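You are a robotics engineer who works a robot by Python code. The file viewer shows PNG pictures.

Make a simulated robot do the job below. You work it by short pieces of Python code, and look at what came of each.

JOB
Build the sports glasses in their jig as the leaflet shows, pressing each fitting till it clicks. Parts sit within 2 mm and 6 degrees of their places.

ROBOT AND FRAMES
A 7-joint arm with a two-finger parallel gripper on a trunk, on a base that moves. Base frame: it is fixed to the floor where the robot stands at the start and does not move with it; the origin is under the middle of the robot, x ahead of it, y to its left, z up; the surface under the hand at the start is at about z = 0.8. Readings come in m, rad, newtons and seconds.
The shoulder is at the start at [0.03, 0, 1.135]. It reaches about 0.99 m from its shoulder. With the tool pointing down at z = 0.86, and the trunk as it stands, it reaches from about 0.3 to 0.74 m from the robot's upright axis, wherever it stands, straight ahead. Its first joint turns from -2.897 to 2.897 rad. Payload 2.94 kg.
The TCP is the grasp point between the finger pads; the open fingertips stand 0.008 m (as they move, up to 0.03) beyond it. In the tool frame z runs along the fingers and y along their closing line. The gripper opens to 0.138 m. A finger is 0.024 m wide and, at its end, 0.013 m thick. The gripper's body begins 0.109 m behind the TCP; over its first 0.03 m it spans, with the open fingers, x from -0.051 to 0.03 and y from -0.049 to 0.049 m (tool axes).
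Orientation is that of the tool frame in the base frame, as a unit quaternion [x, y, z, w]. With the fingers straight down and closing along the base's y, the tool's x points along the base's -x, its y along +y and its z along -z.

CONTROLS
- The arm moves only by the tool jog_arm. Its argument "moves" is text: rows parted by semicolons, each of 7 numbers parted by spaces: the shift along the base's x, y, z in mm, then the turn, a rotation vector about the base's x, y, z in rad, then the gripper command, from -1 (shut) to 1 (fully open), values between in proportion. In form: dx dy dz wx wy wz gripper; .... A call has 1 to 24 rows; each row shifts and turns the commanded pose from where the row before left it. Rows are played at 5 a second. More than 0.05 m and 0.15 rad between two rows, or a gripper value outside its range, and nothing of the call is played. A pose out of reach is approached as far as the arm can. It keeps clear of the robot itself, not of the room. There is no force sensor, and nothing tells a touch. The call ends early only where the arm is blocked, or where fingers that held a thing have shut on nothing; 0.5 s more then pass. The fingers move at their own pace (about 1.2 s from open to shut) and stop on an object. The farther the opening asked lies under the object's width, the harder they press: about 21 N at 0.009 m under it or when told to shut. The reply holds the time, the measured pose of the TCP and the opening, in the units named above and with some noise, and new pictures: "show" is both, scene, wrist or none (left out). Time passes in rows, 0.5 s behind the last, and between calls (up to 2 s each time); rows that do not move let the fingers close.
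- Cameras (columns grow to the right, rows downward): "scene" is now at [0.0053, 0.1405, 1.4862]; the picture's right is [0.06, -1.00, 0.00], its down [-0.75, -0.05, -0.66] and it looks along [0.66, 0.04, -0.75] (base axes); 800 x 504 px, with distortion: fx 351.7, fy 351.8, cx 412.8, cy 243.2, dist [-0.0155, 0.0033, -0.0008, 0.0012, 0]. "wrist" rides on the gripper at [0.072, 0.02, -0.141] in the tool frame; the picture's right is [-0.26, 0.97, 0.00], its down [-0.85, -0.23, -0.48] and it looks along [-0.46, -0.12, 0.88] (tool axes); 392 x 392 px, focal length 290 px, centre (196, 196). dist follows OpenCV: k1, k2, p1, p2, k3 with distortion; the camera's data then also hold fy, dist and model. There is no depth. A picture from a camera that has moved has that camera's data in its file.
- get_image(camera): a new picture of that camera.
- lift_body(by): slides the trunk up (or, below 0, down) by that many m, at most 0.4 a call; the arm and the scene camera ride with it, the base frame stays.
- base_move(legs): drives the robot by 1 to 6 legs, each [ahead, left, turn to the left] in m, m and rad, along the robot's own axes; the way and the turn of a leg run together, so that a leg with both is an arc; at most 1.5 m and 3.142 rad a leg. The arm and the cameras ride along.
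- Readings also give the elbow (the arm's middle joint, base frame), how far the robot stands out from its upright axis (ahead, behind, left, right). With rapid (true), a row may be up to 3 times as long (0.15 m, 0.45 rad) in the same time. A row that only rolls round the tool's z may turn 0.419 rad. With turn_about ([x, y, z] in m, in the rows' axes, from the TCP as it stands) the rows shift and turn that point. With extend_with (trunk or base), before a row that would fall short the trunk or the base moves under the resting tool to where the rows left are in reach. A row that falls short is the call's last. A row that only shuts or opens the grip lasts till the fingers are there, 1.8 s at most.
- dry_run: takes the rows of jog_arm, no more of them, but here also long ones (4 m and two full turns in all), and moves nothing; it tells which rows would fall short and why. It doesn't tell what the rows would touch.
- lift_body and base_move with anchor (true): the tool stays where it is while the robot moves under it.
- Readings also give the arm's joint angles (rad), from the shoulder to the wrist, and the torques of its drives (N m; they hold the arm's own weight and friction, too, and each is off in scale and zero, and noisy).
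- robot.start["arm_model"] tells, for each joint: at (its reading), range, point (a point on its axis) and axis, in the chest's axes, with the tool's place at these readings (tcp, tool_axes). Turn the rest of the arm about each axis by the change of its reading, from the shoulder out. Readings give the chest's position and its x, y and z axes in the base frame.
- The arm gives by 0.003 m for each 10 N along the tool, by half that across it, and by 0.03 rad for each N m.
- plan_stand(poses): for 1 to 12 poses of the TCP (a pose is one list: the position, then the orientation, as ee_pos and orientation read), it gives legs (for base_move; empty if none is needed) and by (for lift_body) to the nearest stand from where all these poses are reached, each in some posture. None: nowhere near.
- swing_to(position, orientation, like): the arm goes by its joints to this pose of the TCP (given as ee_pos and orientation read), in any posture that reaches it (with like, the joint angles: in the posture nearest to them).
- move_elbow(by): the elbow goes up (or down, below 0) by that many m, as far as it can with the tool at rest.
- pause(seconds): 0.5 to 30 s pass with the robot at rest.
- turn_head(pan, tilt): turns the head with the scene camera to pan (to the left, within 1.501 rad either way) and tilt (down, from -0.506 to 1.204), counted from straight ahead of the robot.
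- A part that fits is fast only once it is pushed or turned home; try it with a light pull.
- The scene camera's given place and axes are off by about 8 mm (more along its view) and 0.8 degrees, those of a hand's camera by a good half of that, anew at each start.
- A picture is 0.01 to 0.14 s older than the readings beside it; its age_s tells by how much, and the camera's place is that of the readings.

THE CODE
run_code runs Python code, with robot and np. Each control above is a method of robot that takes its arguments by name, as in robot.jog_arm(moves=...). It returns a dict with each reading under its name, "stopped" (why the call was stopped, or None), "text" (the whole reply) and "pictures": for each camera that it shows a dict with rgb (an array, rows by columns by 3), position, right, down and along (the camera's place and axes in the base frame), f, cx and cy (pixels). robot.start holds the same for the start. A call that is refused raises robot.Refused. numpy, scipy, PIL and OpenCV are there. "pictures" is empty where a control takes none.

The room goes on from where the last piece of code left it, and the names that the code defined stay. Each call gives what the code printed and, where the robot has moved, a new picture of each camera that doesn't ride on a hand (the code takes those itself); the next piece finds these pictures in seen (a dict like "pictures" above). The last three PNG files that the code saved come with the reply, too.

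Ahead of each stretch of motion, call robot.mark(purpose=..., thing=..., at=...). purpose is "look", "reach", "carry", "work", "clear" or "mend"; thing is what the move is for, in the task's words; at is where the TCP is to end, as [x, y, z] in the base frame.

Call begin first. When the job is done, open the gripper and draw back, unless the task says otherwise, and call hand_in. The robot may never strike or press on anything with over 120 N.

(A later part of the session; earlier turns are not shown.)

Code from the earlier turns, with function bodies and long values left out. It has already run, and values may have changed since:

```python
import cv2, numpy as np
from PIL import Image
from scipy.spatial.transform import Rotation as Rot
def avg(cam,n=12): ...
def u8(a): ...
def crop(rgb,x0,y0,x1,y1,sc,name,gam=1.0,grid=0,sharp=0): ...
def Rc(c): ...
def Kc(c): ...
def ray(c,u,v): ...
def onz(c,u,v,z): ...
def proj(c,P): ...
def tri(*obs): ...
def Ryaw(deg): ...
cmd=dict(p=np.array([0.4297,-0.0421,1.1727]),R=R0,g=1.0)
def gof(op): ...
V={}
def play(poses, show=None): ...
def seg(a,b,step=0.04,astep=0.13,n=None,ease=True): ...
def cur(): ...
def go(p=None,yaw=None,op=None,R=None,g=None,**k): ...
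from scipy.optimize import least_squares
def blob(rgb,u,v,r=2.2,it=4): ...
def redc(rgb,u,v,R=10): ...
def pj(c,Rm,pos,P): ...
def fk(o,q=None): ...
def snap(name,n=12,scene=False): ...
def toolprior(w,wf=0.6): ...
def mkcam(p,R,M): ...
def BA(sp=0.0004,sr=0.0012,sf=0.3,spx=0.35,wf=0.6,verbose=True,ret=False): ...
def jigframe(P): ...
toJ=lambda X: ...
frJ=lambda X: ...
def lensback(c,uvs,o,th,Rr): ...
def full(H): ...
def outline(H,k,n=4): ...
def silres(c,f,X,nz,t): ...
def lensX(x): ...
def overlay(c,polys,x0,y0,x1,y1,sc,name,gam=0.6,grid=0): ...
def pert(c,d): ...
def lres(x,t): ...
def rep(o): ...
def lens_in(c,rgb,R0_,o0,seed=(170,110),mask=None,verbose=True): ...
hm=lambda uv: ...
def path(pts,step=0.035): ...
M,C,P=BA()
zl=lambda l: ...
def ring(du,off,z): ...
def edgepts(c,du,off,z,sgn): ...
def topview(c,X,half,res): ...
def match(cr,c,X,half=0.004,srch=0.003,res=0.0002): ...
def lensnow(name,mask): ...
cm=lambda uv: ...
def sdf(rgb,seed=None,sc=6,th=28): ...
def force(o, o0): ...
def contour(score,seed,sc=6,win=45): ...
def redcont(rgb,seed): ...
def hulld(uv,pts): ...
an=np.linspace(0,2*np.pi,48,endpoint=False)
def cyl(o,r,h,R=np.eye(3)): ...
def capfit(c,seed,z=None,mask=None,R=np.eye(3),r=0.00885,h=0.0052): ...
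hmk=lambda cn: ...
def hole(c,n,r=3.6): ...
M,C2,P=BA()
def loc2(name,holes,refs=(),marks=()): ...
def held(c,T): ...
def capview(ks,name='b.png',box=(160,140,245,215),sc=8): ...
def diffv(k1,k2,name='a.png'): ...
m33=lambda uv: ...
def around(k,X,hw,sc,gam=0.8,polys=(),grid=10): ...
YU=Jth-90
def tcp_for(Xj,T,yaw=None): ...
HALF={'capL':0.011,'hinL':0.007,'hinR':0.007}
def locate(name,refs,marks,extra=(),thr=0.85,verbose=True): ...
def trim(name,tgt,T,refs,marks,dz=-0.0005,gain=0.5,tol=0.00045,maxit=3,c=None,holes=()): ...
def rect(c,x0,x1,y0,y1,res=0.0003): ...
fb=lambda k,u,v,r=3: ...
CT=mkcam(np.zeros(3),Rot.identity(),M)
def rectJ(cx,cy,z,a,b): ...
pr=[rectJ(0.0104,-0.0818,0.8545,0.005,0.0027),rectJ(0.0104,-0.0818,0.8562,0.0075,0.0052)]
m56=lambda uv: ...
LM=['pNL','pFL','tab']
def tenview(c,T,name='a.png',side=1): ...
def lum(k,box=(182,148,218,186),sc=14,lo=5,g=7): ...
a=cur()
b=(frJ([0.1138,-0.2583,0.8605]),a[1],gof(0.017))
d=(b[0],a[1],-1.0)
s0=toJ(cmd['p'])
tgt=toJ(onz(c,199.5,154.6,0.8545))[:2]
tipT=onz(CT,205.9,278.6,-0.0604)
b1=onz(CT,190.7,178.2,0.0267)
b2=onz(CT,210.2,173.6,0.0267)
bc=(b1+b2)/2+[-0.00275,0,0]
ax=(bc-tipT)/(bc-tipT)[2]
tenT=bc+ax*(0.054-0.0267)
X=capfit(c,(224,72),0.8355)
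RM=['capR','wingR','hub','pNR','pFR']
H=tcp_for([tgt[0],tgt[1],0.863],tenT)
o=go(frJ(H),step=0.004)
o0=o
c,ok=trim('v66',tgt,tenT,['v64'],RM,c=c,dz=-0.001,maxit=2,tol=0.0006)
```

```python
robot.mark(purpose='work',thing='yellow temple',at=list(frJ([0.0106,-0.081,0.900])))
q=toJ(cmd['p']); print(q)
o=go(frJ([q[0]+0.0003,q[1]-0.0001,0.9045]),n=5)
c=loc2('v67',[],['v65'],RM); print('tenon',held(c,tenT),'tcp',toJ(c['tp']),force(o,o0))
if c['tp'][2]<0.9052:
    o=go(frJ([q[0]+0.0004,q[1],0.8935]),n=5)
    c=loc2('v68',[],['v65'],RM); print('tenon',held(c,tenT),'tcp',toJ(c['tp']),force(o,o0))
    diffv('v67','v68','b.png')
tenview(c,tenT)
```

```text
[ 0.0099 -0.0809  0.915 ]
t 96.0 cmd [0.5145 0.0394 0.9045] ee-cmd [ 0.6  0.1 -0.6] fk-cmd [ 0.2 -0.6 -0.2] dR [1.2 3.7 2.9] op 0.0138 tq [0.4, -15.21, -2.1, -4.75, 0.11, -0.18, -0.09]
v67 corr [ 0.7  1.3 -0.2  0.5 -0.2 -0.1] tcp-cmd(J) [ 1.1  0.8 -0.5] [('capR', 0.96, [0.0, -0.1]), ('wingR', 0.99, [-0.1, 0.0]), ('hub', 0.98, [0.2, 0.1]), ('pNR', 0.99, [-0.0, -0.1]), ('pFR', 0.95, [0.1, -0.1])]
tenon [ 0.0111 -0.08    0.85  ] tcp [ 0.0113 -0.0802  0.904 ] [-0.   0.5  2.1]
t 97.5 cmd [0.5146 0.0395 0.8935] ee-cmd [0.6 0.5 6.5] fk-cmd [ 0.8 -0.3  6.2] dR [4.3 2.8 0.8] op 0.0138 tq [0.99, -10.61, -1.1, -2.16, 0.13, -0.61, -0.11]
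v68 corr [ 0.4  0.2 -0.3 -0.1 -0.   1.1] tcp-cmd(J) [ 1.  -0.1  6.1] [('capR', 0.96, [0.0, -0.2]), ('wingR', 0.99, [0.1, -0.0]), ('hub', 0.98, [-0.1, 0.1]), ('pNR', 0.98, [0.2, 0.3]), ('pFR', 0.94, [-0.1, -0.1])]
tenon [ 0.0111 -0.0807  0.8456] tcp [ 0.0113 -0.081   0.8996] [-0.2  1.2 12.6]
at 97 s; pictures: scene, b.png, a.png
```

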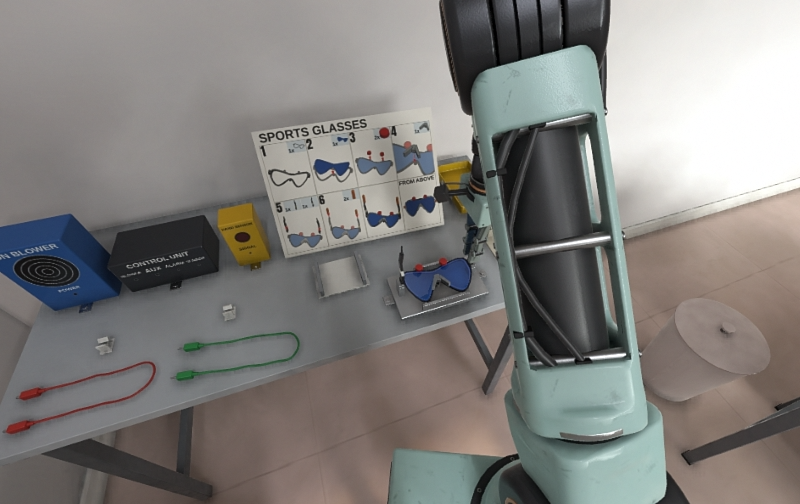

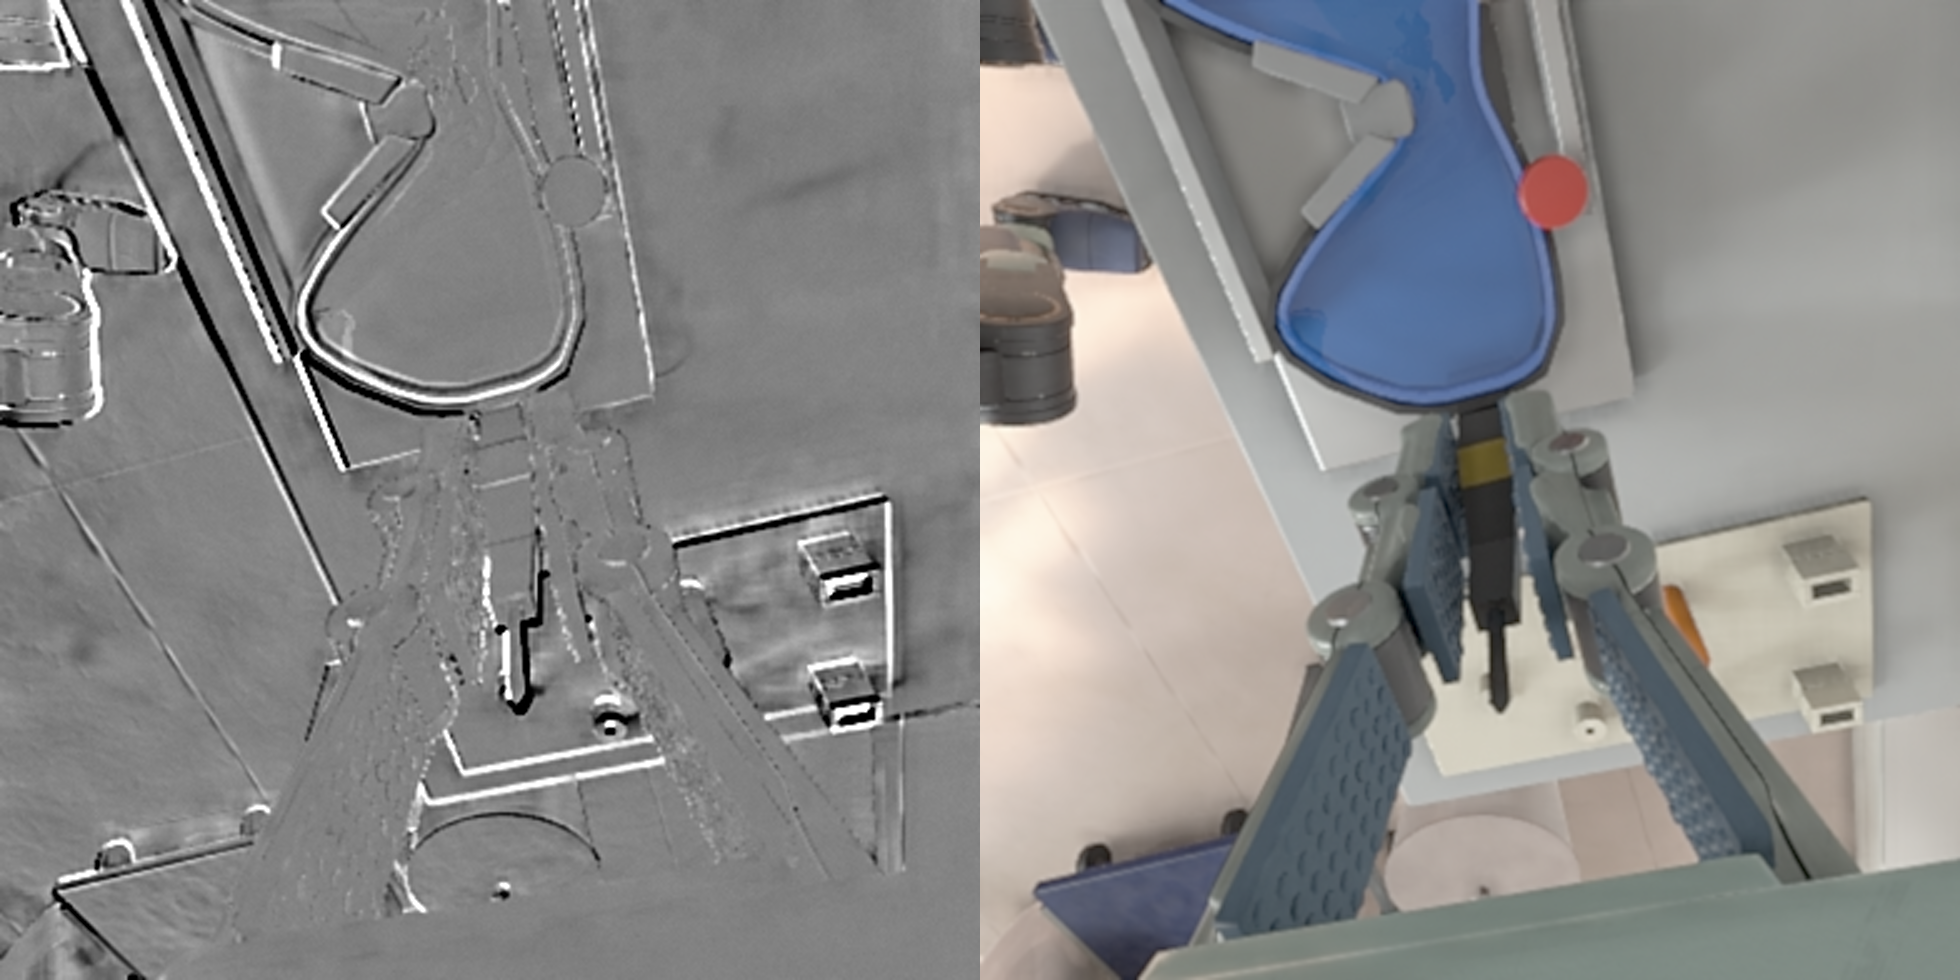

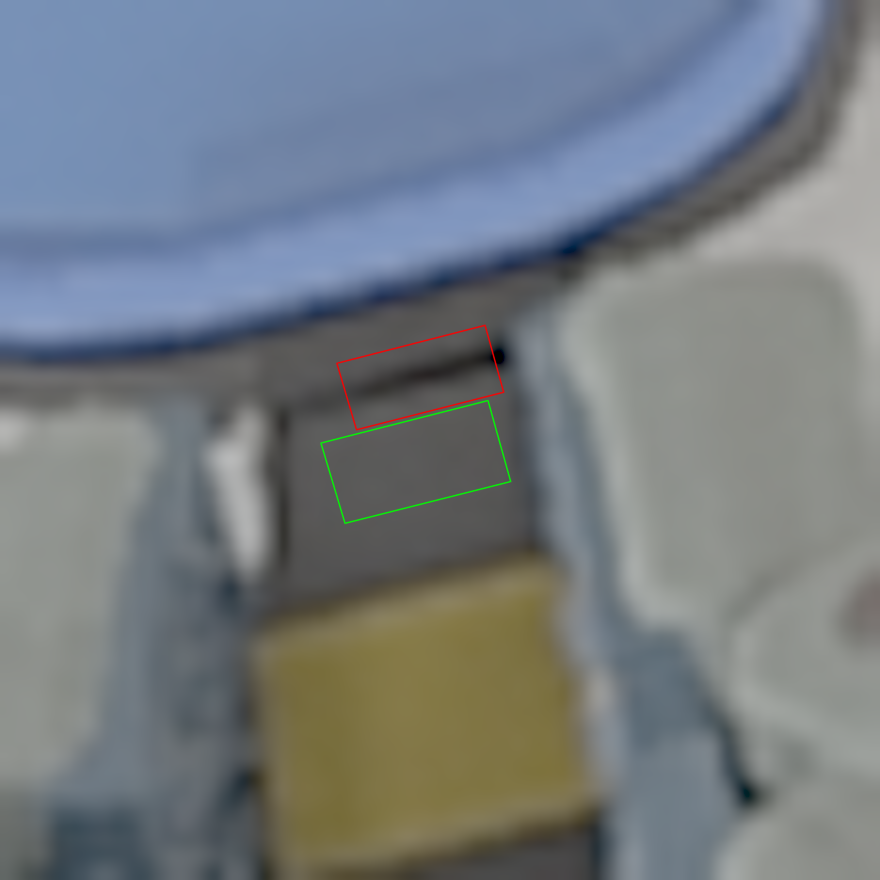

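```python
o=go(frJ([0.0107,-0.0810,0.9015]),n=4)
c=loc2('v69',[],['v65'],['pNR','pFR','tFL','nbarR']); print('tcp',toJ(c['tp']),force(o,o0))
diffv('v68','v69','b.png')
def orcont(rgb,seed):
    s=(rgb[...,0]-rgb[...,2])/(rgb[...,0]+rgb[...,2]+10); return contour(s-0.33,seed,win=55)
def sleeve(o,r0,r1,h,R=np.eye(3),ch=0.004,rt=0.0030):
    return o+np.vstack([np.c_[r*np.cos(an),r*np.sin(an),0*an+z] for r,z in ((r0,0),(r1,h-ch),(rt,h))])@R.T
SV={'A':([0.0585,-0.1961],['v1','v20','v30','v32','v62']),'B':([0.0585,-0.2526],['v1','v53','v62','v44'])}
SL={}
for n,(xy,ks) in SV.items():
    cs={k:orcont(C[k]['rgb'],proj(C[k],frJ([xy[0],xy[1],0.83]))[0]) for k in ks}
    f=lambda x: np.concatenate([hulld(proj(C[k],sleeve(frJ(x[:3]),x[3],x[4],x[5],Rot.from_rotvec([x[6],x[7],0]).as_matrix())),cs[k]) for k in cs])
    s=least_squares(f,np.r_[xy,0.803,0.005,0.005,0.046,0,0],x_scale=1e-3,loss='soft_l1',f_scale=0.4); print(n,s.x,s.fun.std()); SL[n]=s.x
```

```text
t 98.6 cmd [0.515  0.0396 0.9015] ee-cmd [-0.4 -0.3 -1.2] fk-cmd [ 0.7  1.1 -0.9] dR [-0.8  2.6  1.1] op 0.0138 tq [-1.0, -16.93, -2.14, -6.55, 0.53, -0.62, 0.02]
v69 corr [ 0.3 -0.5 -0.7  0.   0.5  0.4] tcp-cmd(J) [ 0.7  0.1 -1.7] [('pNR', 0.99, [-0.0, -0.0]), ('pFR', 0.94, [-0.0, 0.0]), ('tFL', 0.99, [-0.1, -0.2]), ('nbarR', 0.97, [0.2, 0.2])]
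tcp [ 0.0114 -0.0809  0.8998] [-2.5 -0.4 -0.6]
A [ 0.0591 -0.1969  0.8043  0.0052  0.0053  0.0427 -0.0031 -0.0007] 0.3012934399080424
B [ 0.0588 -0.2528  0.8043  0.0049  0.005   0.0439 -0.0062 -0.0038] 0.2751442735044639
at 99 s; pictures: scene, b.png
```

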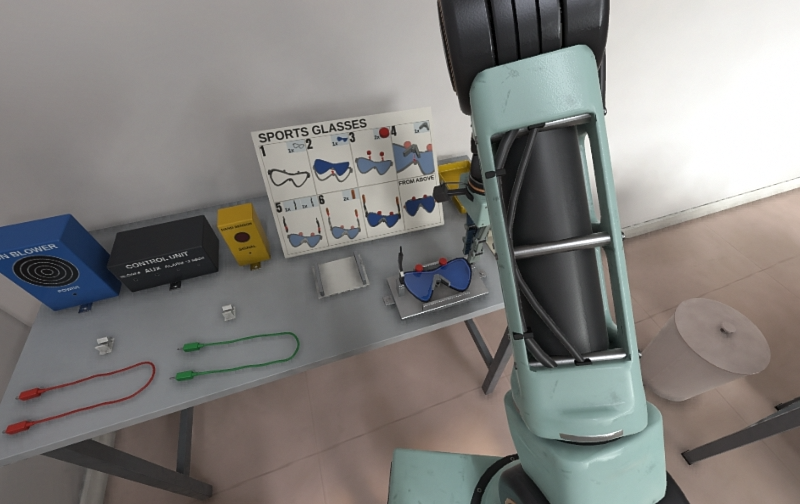

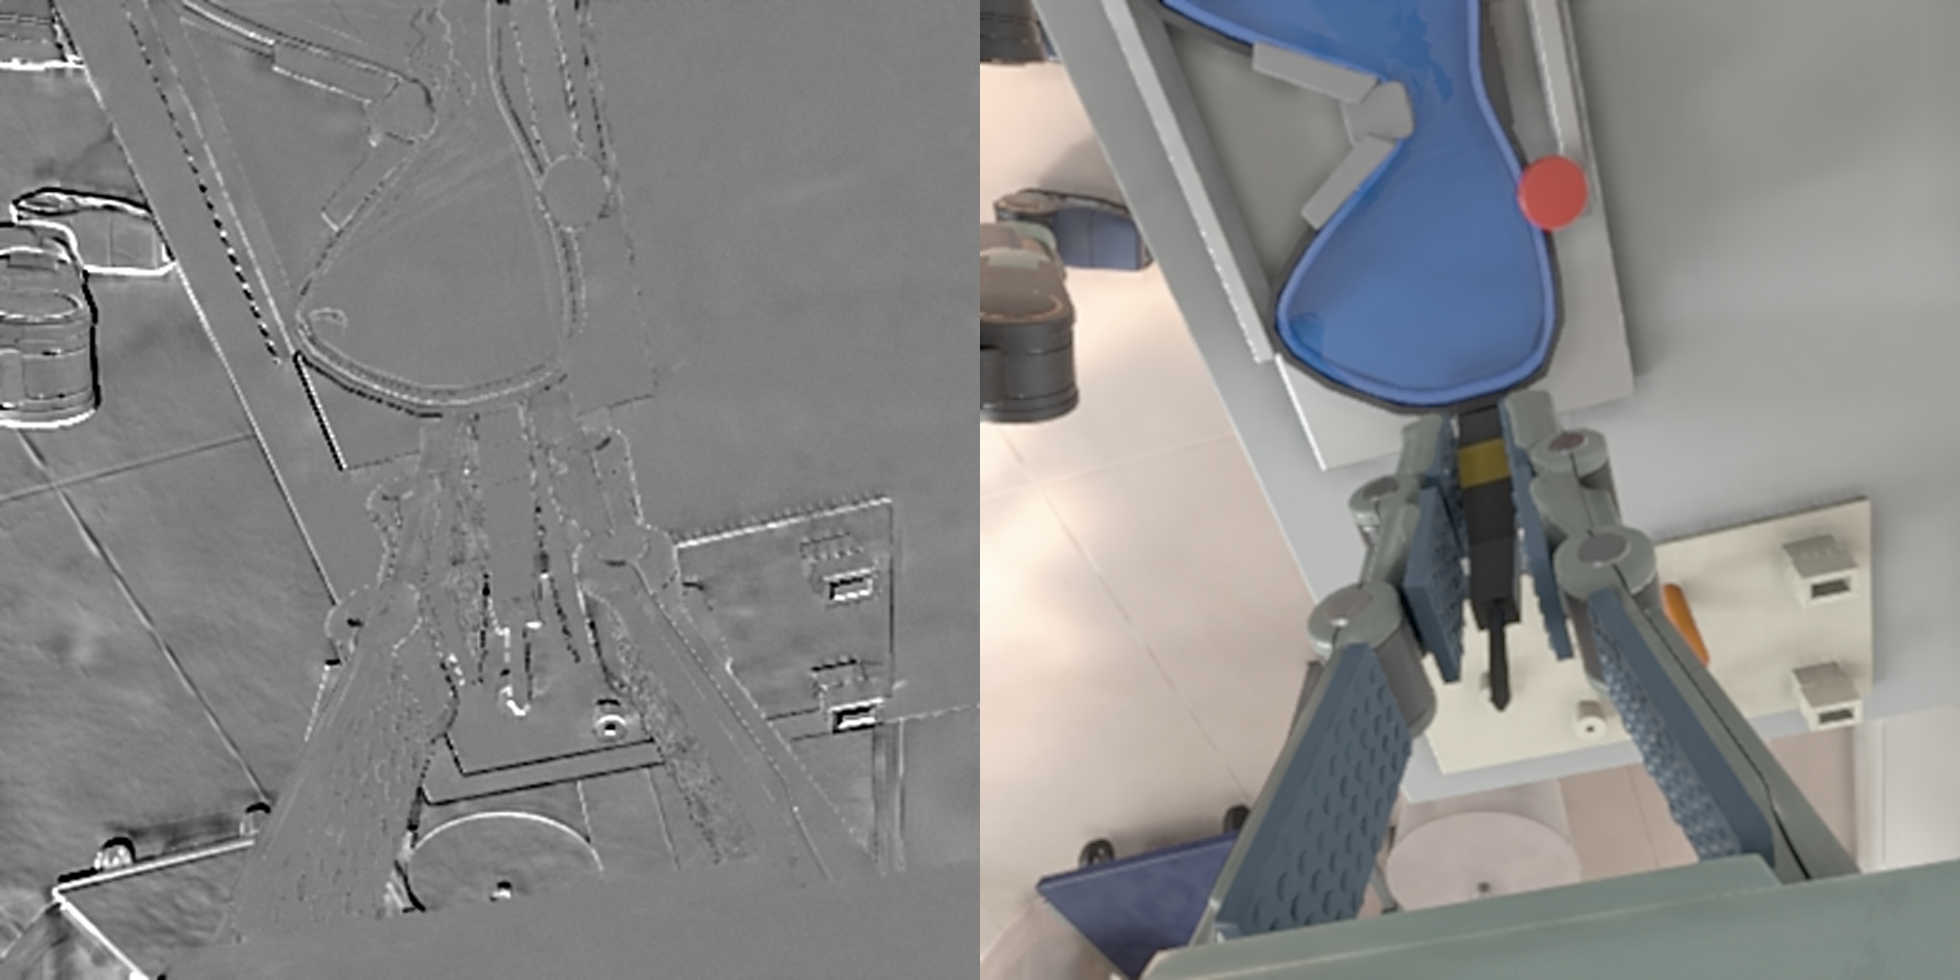

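```python
o=go(frJ([0.0107,-0.0810,0.9030]),n=2)
c=loc2('v70',[],['v65'],['pNR','pFR','tFL','nbarR']); print('tcp',toJ(c['tp']),force(o,o0))
diffv('v69','v70','b.png')
```

```text
t 99.3 cmd [0.515  0.0396 0.903 ] ee-cmd [0.3 0.5 1.8] fk-cmd [-0.4  2.1  0.5] dR [ 0.3 -0.   1.4] op 0.0138 tq [-0.07, -16.81, -2.06, -5.66, 0.31, -0.31, -0.02]
v70 corr [ 1.1 -0.6 -0.4 -0.2  0.1 -0.1] tcp-cmd(J) [1.  0.8 0.2] [('pNR', 0.99, [0.1, 0.0]), ('pFR', 0.97, [0.1, 0.0]), ('tFL', 0.99, [-0.3, -0.0]), ('nbarR', 0.96, [0.1, 0.0])]
tcp [ 0.0117 -0.0802  0.9032] [-0.6 -0.2 -1. ]
at 99 s; pictures: scene, b.png
```

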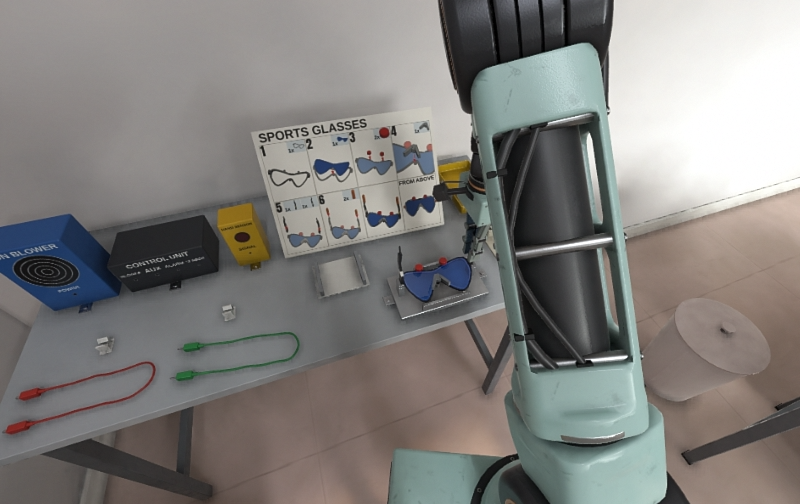

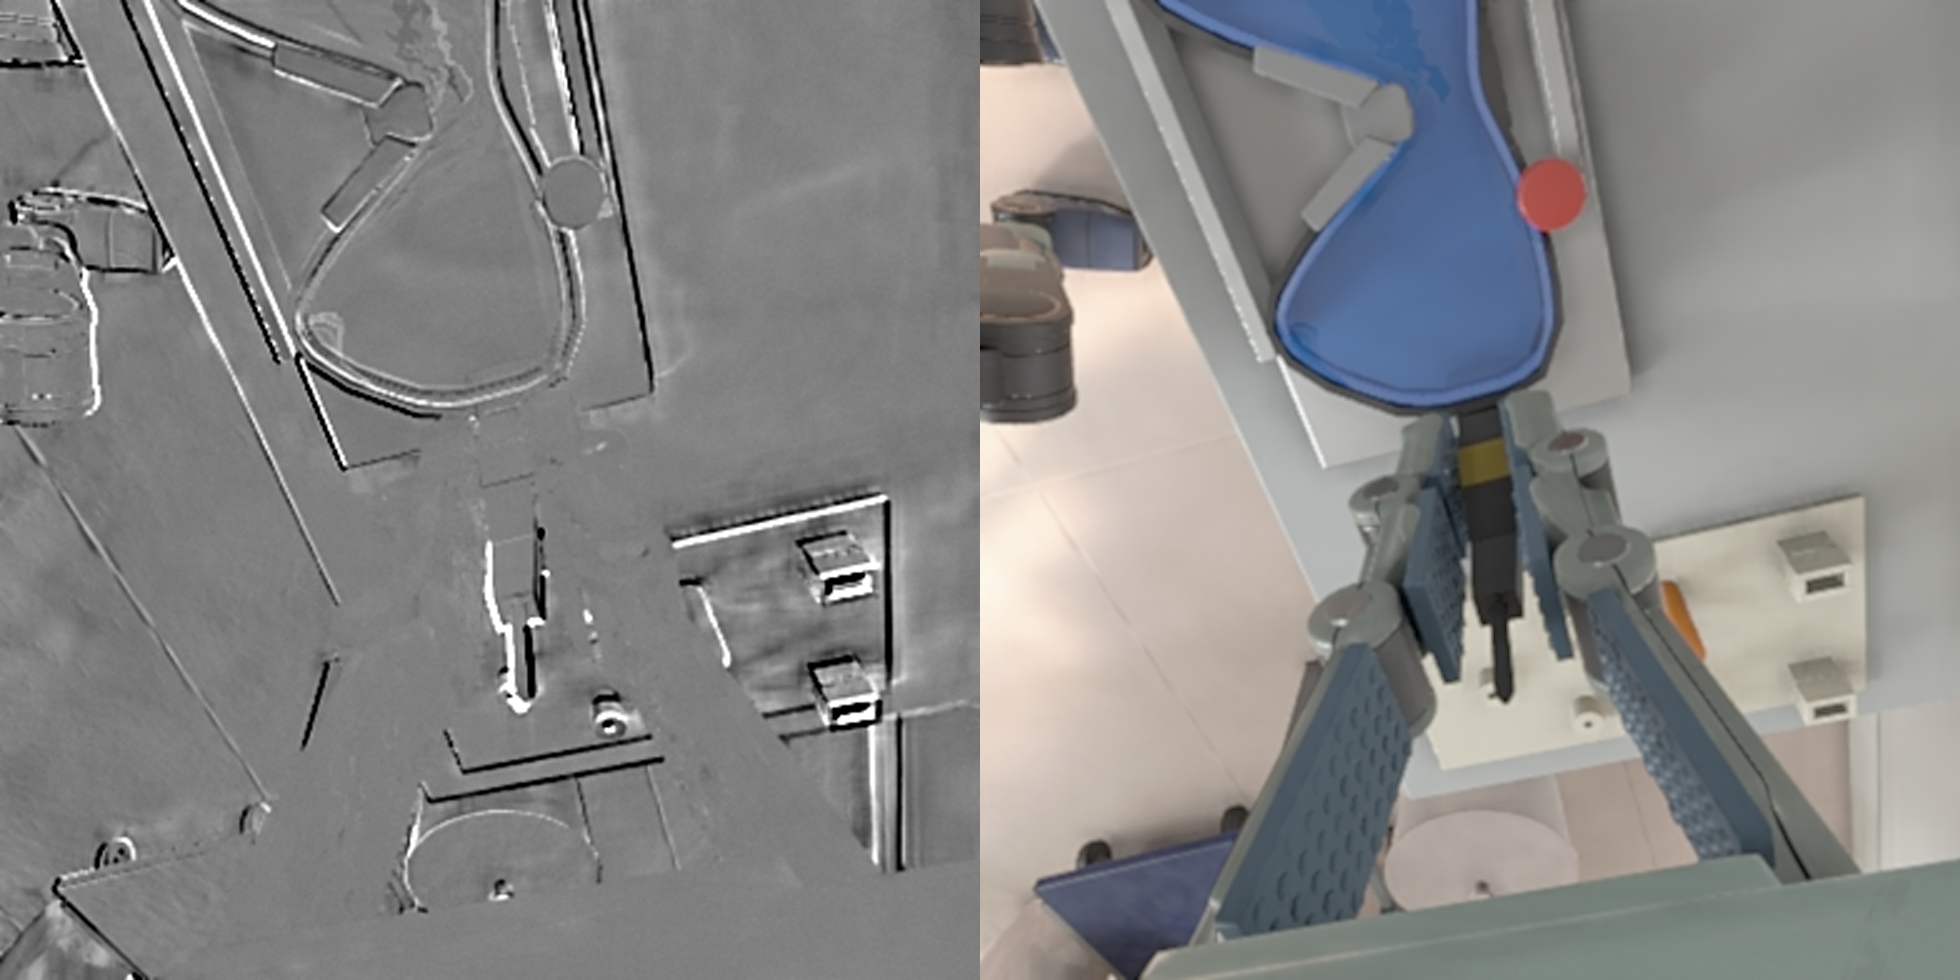

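```python
robot.mark(purpose='clear',thing='yellow temple',at=list(frJ([0.011,-0.122,0.905])))
a=cur(); b=(frJ([0.0103,-0.0813,0.8985]),a[1],a[2]); d=(frJ([0.0103,-0.0813,0.8995]),a[1],gof(0.034))
play(seg(a,b,n=2)+seg(b,d,n=3))
c=loc2('v71',[],['v65'],['pNR','pFR','tFL','nbarR'])
SA=np.array([0.0590,-0.1967])
robot.mark(purpose='reach',thing='first orange ear tip',at=list(frJ([SA[0],SA[1],0.8475])))
path([(frJ([0.0106,-0.096,0.902]),YU,0.034),(frJ([0.013,-0.124,0.904]),YU,0.034),(frJ([0.030,-0.152,0.901]),YU,0.032),(frJ([0.052,-0.178,0.893]),YU,0.030),(frJ([SA[0],SA[1]+0.004,0.878]),YU,0.030),(frJ([SA[0],SA[1],0.862]),YU,0.028),(frJ([SA[0],SA[1],0.852]),YU,0.024),(frJ([SA[0],SA[1],0.8480]),YU,0.022)])
c=loc2('v72',['holdN'],['v54','v20'],['tFL','pFR','tNL','tab2']); print(toJ(c['tp']))
crop(c['rgb'],0,0,392,392,3,'a.png',grid=20,sharp=0.7,gam=0.7)
Image.fromarray(np.hstack([crop(V[k]['rgb'],170,140,245,295,10,None,grid=10,sharp=0.7,gam=0.5) for k in ('v71','v72')])).save('b.png')
```

```text
t 100.7 cmd [0.5147 0.0391 0.8995] ee-cmd [1.4 0.9 0.1] fk-cmd [0.6 1.3 0.5] dR [ 0.9 -2.   1.7] op 0.0344 tq [0.05, -15.59, -2.31, -5.27, 0.04, 0.05, 0.0]
v71 corr [ 0.3 -0.3 -0.1 -0.2  0.1  0.1] tcp-cmd(J) [1.2 0.4 0.2] [('pNR', 0.98, [0.2, 0.2]), ('tFL', 0.98, [-0.1, -0.0]), ('nbarR', 0.97, [-0.0, -0.1])]
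t 102.6 cmd [ 0.6056 -0.0471  0.848 ] ee-cmd [ 0.5 -0.  -0.5] fk-cmd [ 0.1  0.6 -0.8] dR [ 3.7 -2.   0.4] op 0.0221 tq [0.25, -19.82, -2.44, -5.08, 0.2, -0.08, -0.14]
v72 corr [ 0.3 -0.5 -0.3 -0.1 -0.7 -0.3] tcp-cmd(J) [-0.  -0.1 -1.2] [('tFL', 0.99, [0.2, -0.1]), ('pFR', 0.92, [-0.5, 0.4]), ('tNL', 0.96, [-0.1, -0.4]), ('tab2', 0.94, [0.6, -0.1]), ('holdN', 1.0, [-0.0, 0.1])]
[ 0.059  -0.1968  0.8468]
at 103 s; pictures: scene, a.png, b.png
```

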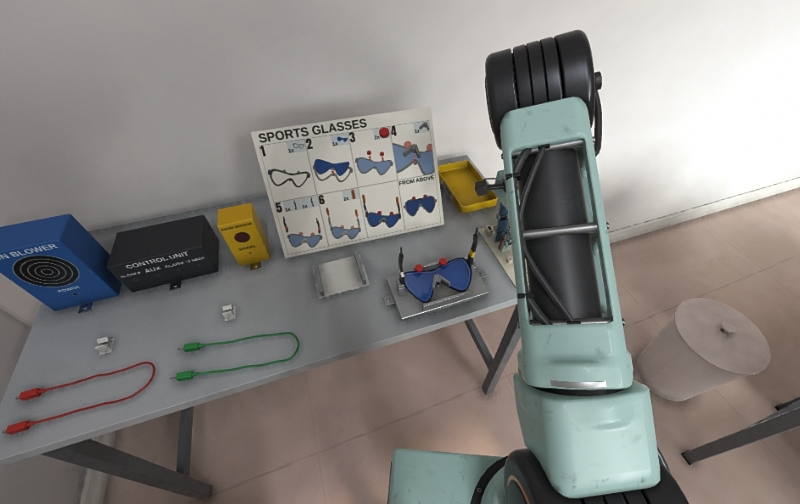

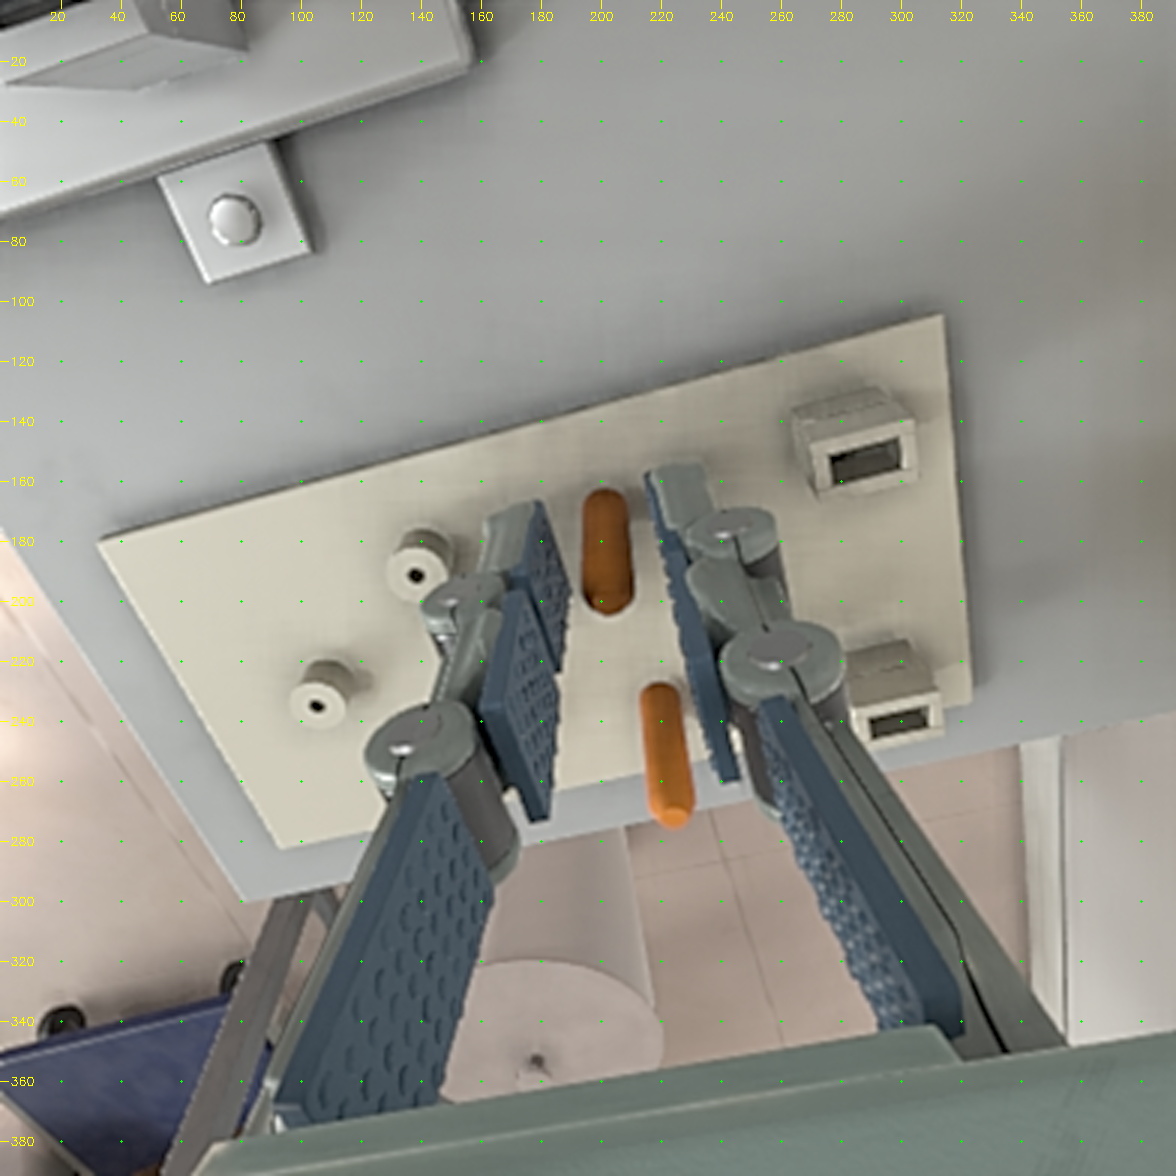

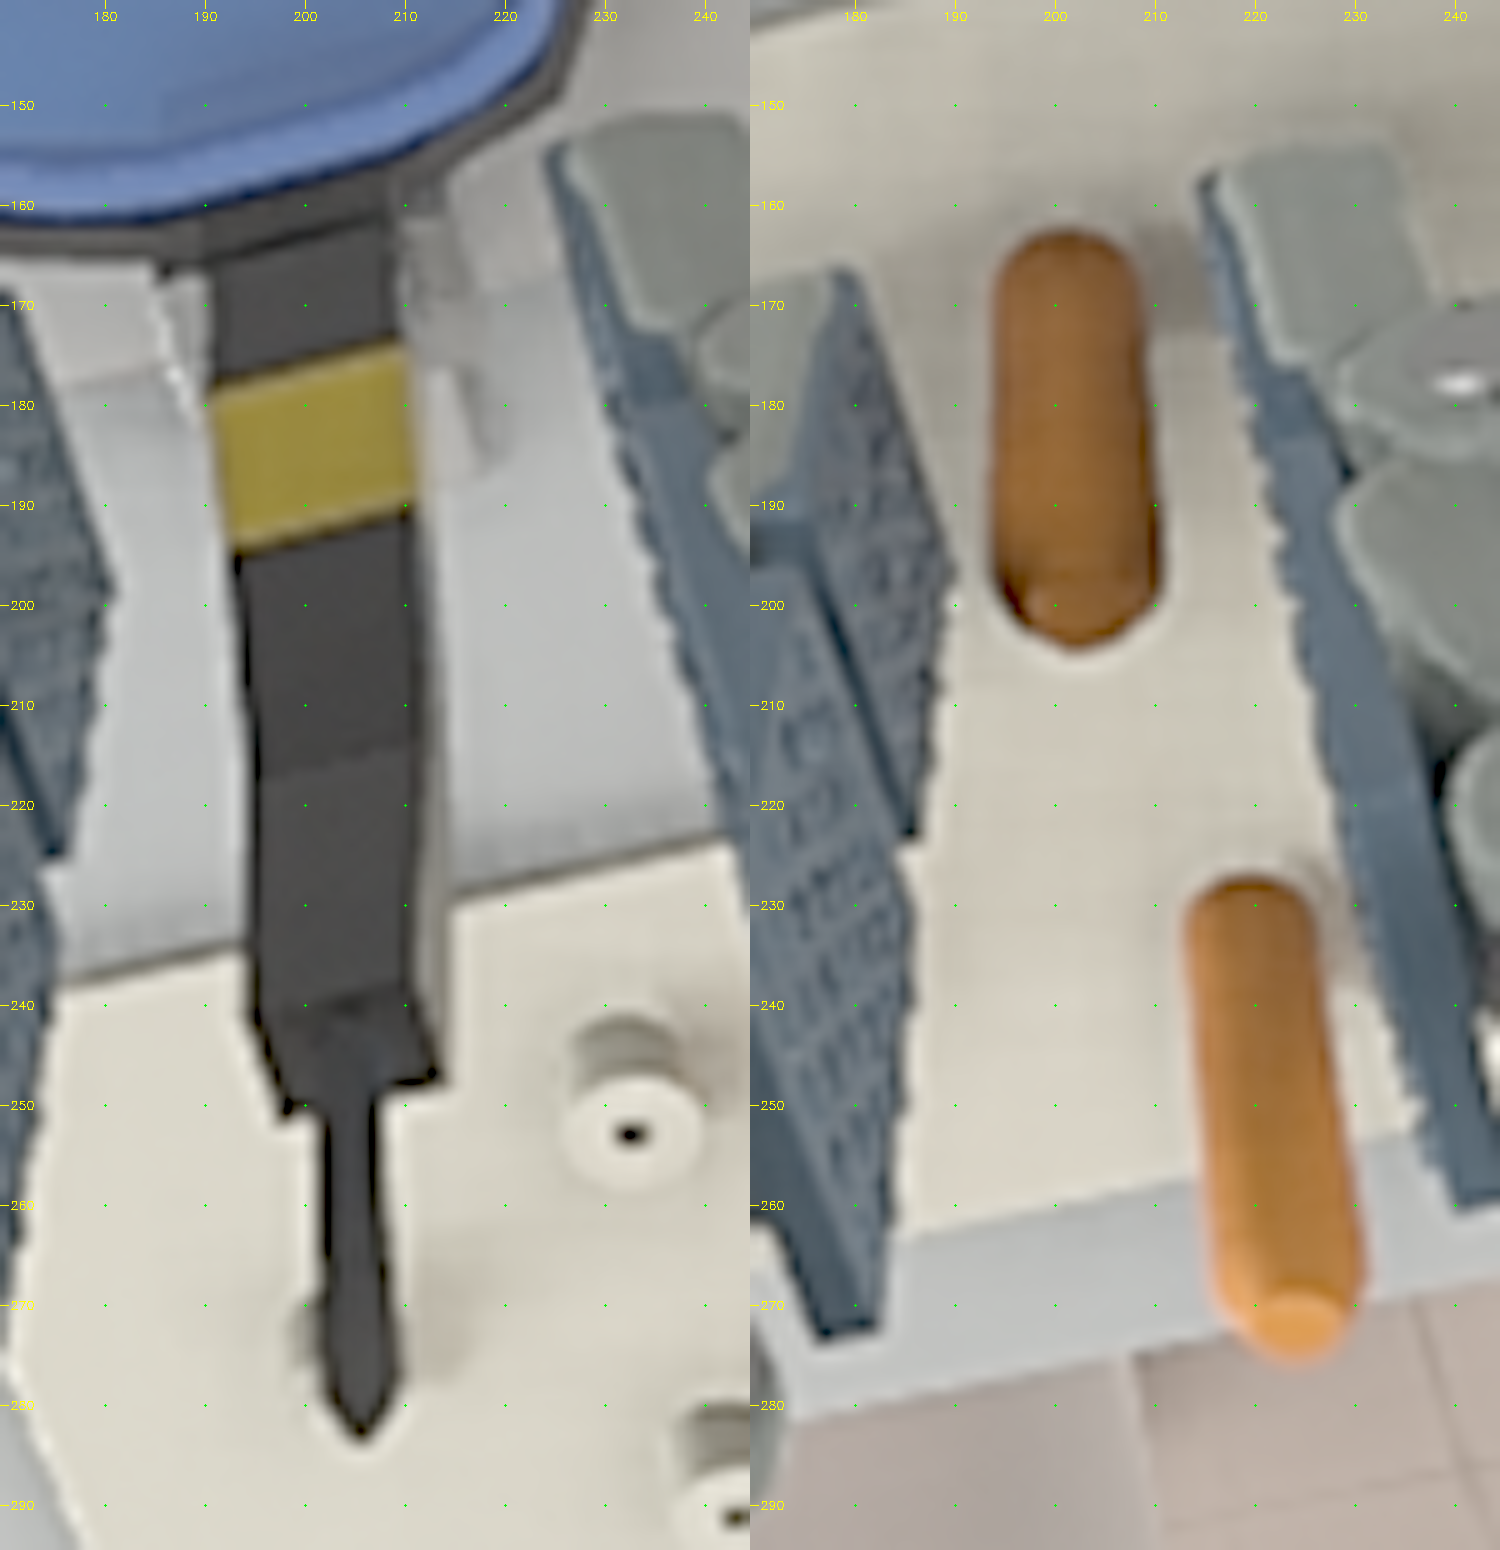

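```python
o0=V['v72']['o']
a=cur(); b=(frJ([0.0590,-0.1967,0.8478]),a[1],gof(0.015)); d=(b[0],a[1],-1.0)
o=play(seg(a,b,n=2)+seg(b,d,n=3))
c=loc2('v73',['holdN','holdA'],['v72'],['tFL','pFR','tNL','tab2']); print(toJ(c['tp']),force(o,o0))
assert 0.007<o['opening']<0.013
robot.mark(purpose='carry',thing='first orange ear tip',at=list(frJ([0.0105,0.0823,0.986])))
s0=toJ(cmd['p'])
path([(frJ(s0+[0,0,0.024]),None,None,0.008),(frJ(s0+[0,0.001,0.05]),None,None),(frJ(s0+[0.002,0.010,0.125]),None,None,0.04),(frJ([0.058,-0.16,1.012]),None,None,0.049),(frJ([0.052,-0.12,1.030]),None,None,0.049),(frJ([0.034,-0.015,1.032]),None,None,0.04),(frJ([0.030,0.003,1.030]),None,None)])
c=loc2('v74',[],['v64','v45','v2'],['capR','capL','hub','wingR','pNL','pFL','nbarL']); print(toJ(c['tp']))
crop(c['rgb'],0,0,392,392,3,'a.png',grid=20,sharp=0.7,gam=0.7)
Image.fromarray(np.hstack([crop(V[k]['rgb'],180,150,225,215,12,None,grid=10,sharp=0.7,gam=0.5) for k in ('v72','v73','v74')])).save('b.png')
P['rodL']=frJ([0.0105,0.0823,0.961])
Image.fromarray(around('v74',P['rodL'],30,16,gam=0.45,polys=[P['rodL']])).save('c.png')
```

```text
t 104.4 cmd [ 0.6056 -0.0471  0.8478] ee-cmd [1.  0.1 0.1] fk-cmd [ 0.8  1.  -0.6] dR [ 3.7 -2.   1.7] op 0.0112 tq [0.0, -19.1, -2.73, -5.39, 0.11, -0.04, -0.06]
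v73 corr [ 0.3 -0.6 -0.1 -0.3  0.1 -0.8] tcp-cmd(J) [ 0.7 -0.2 -0.7] [('tFL', 0.99, [-0.1, -0.0]), ('pFR', 0.99, [0.3, 0.1]), ('tNL', 0.99, [0.0, -0.1]), ('tab2', 0.98, [-0.0, 0.0]), ('holdN', 1.0, [-0.1, 0.1]), ('holdA', 1.0, [-0.0, 0.0])]
[ 0.0597 -0.1969  0.8471] [-0.8  0.5  1.4]
t 107.3 cmd [0.499  0.1242 1.03  ] ee-cmd [ 0.6 -1.7 -3.1] fk-cmd [-0.5 -0.1 -2.4] dR [ 1.6 -1.5  1.9] op 0.0112 tq [0.49, -12.86, -1.44, -6.42, 0.21, -0.01, -0.09]
v74 corr [ 0.1 -0.7  0.  -0.8 -0.  -0.2] tcp-cmd(J) [-0.7 -1.1 -2.6] [('hub', 0.95, [-0.0, -0.2]), ('pNL', 0.98, [-0.3, 0.1]), ('pFL', 0.96, [0.4, 0.3]), ('nbarL', 0.95, [-0.0, -0.0])]
[0.0293 0.0019 1.0274]
at 107 s; pictures: scene, a.png, b.png, c.png
```

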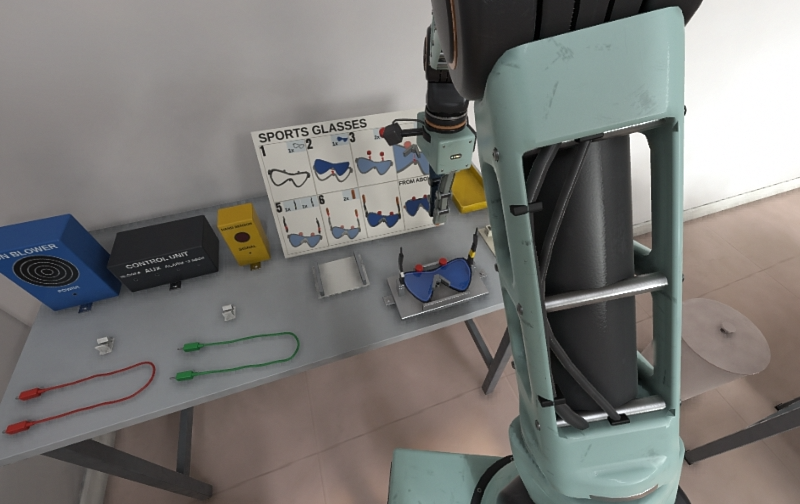

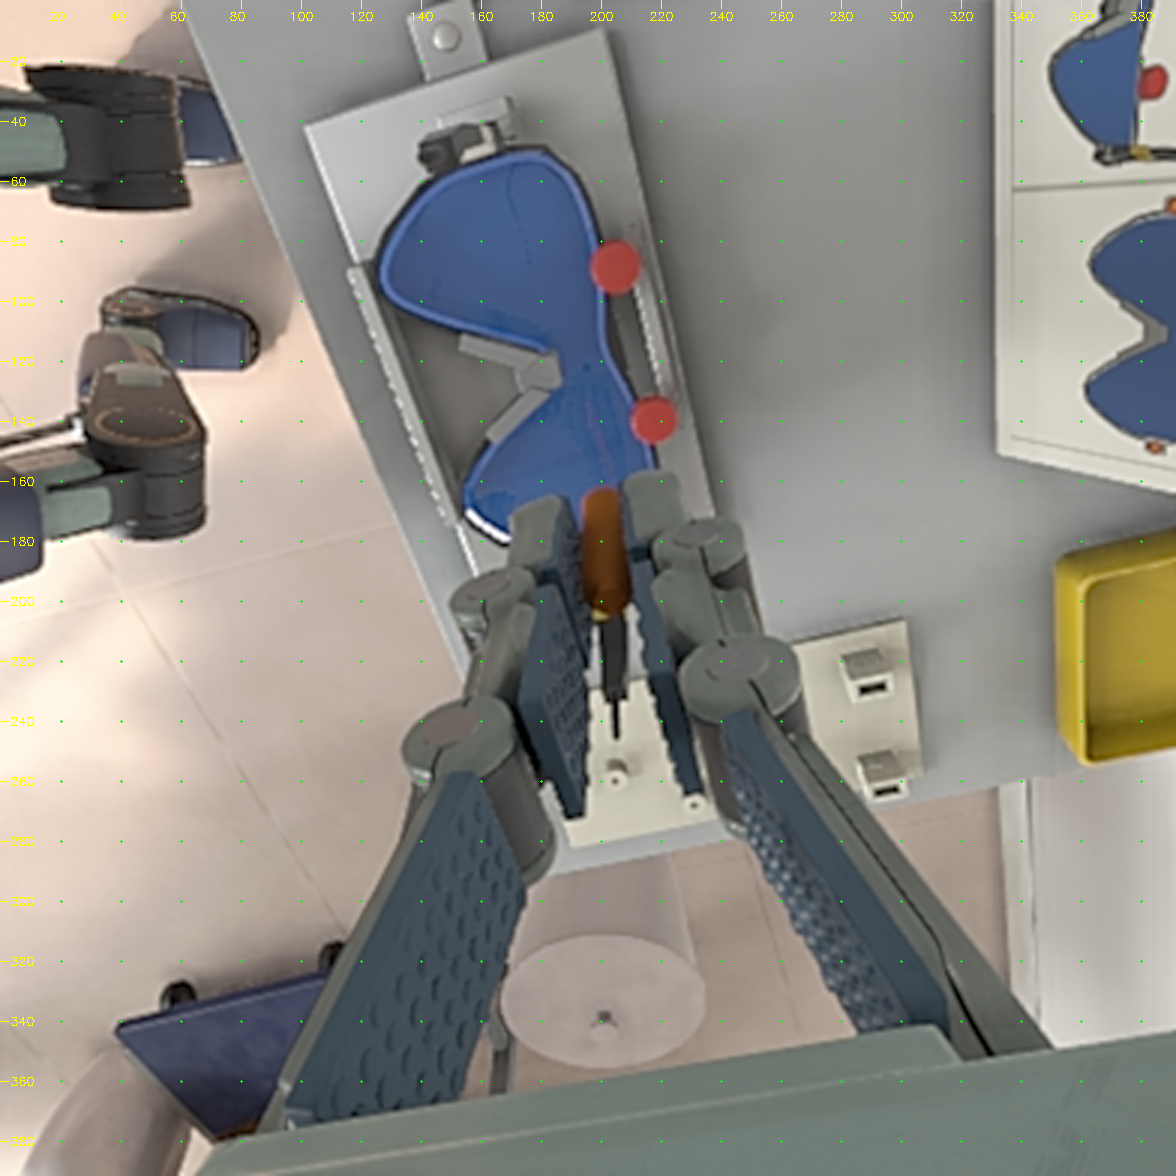

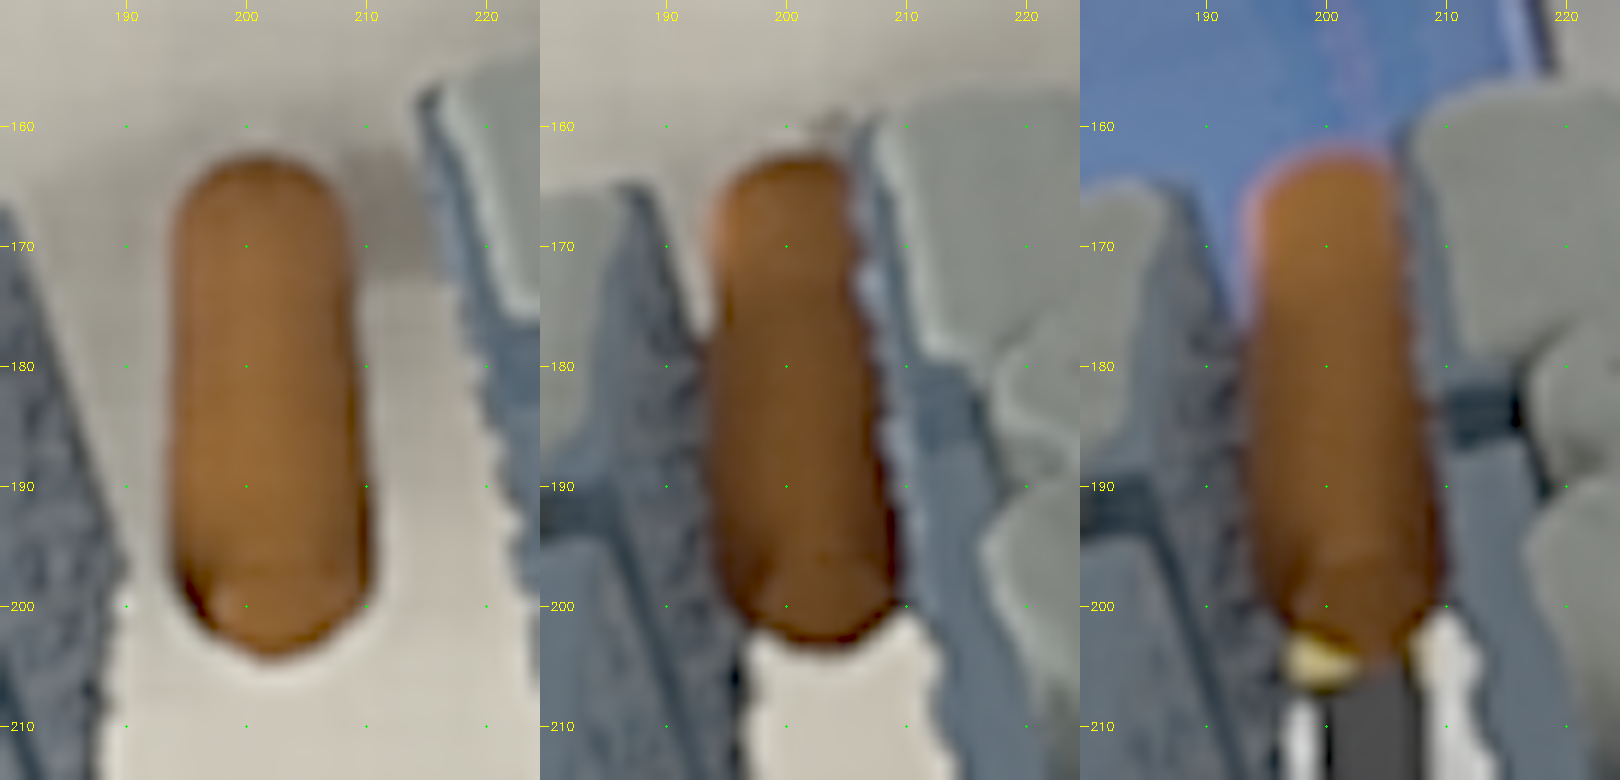

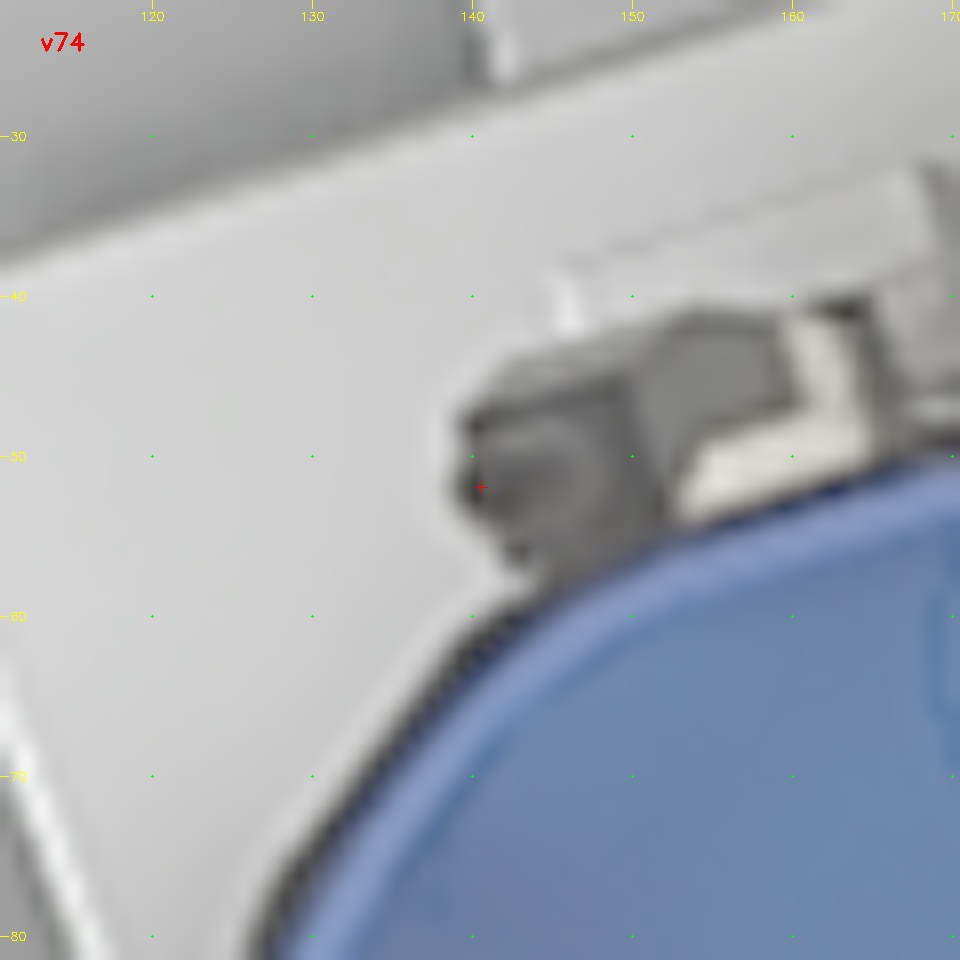

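```python
def sleeve_bottom(vtop,uleft,z,r=0.0052):
    def f(x):
        uv=proj(CT,np.c_[x[0]+r*np.cos(an),x[1]+r*np.sin(an),0*an+z]); return [uv[:,1].min()-vtop,uv[:,0].min()-uleft]
    return np.r_[least_squares(f,[0,0],x_scale=1e-3).x,z]
c=C['v72']; print('v72 expected',c['tR'].inv().apply(frJ([0.0590,-0.1968,0.8035])-c['tp']),'image',sleeve_bottom(162.1,193.6,0.0433))
slT=sleeve_bottom(162.2,193.5,0.0436); print(slT)
X,e=tri((C['v61'],207.5,284.0),(C['v74'],140.5,51.8)); print('rod apex',toJ(X),e)
H=tcp_for([0.0105,0.0823,0.981],slT)
path([(frJ([0.016,0.060,1.029]),None,None,0.03),(frJ([H[0]+0.001,H[1]-0.005,1.027]),None,None),(frJ(H),None,None)])
c=loc2('v75',[],['v74','v56'],['pNL','pFL','tab','nbarL','capL']); print('sleeve',held(c,slT))
overlay(c,[P['rodL']],165,110,235,215,13,'a.png',grid=10,gam=0.5)
```

```text
v72 expected [-0.0001 -0.0001  0.0433] image [-0.     -0.0001  0.0433]
[-0.0002 -0.0003  0.0436]
rod apex [0.0107 0.0824 0.9635] [array([ 0.6, -0.2]), array([-0.4,  0.1])]
t 108.6 cmd [0.4495 0.1894 1.0246] ee-cmd [ 0.6 -1.3 -0. ] fk-cmd [ 0.  -0.9 -1.7] dR [1.1 1.  0. ] op 0.0112 tq [0.56, -12.15, -1.07, -6.66, 0.19, 0.06, -0.1]
v75 corr [ 1.  -0.2 -0.2 -0.3 -0.5  1.2] tcp-cmd(J) [ 0.6 -1.5 -1.4] [('pNL', 0.98, [0.3, -0.0]), ('pFL', 0.97, [-0.4, 0.0]), ('tab', 0.94, [-0.3, 0.2]), ('nbarL', 0.97, [0.2, 0.0]), ('capL', 0.9, [0.5, -0.2])]
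sleeve [0.0111 0.0808 0.9796]
at 109 s; pictures: scene, a.png
```

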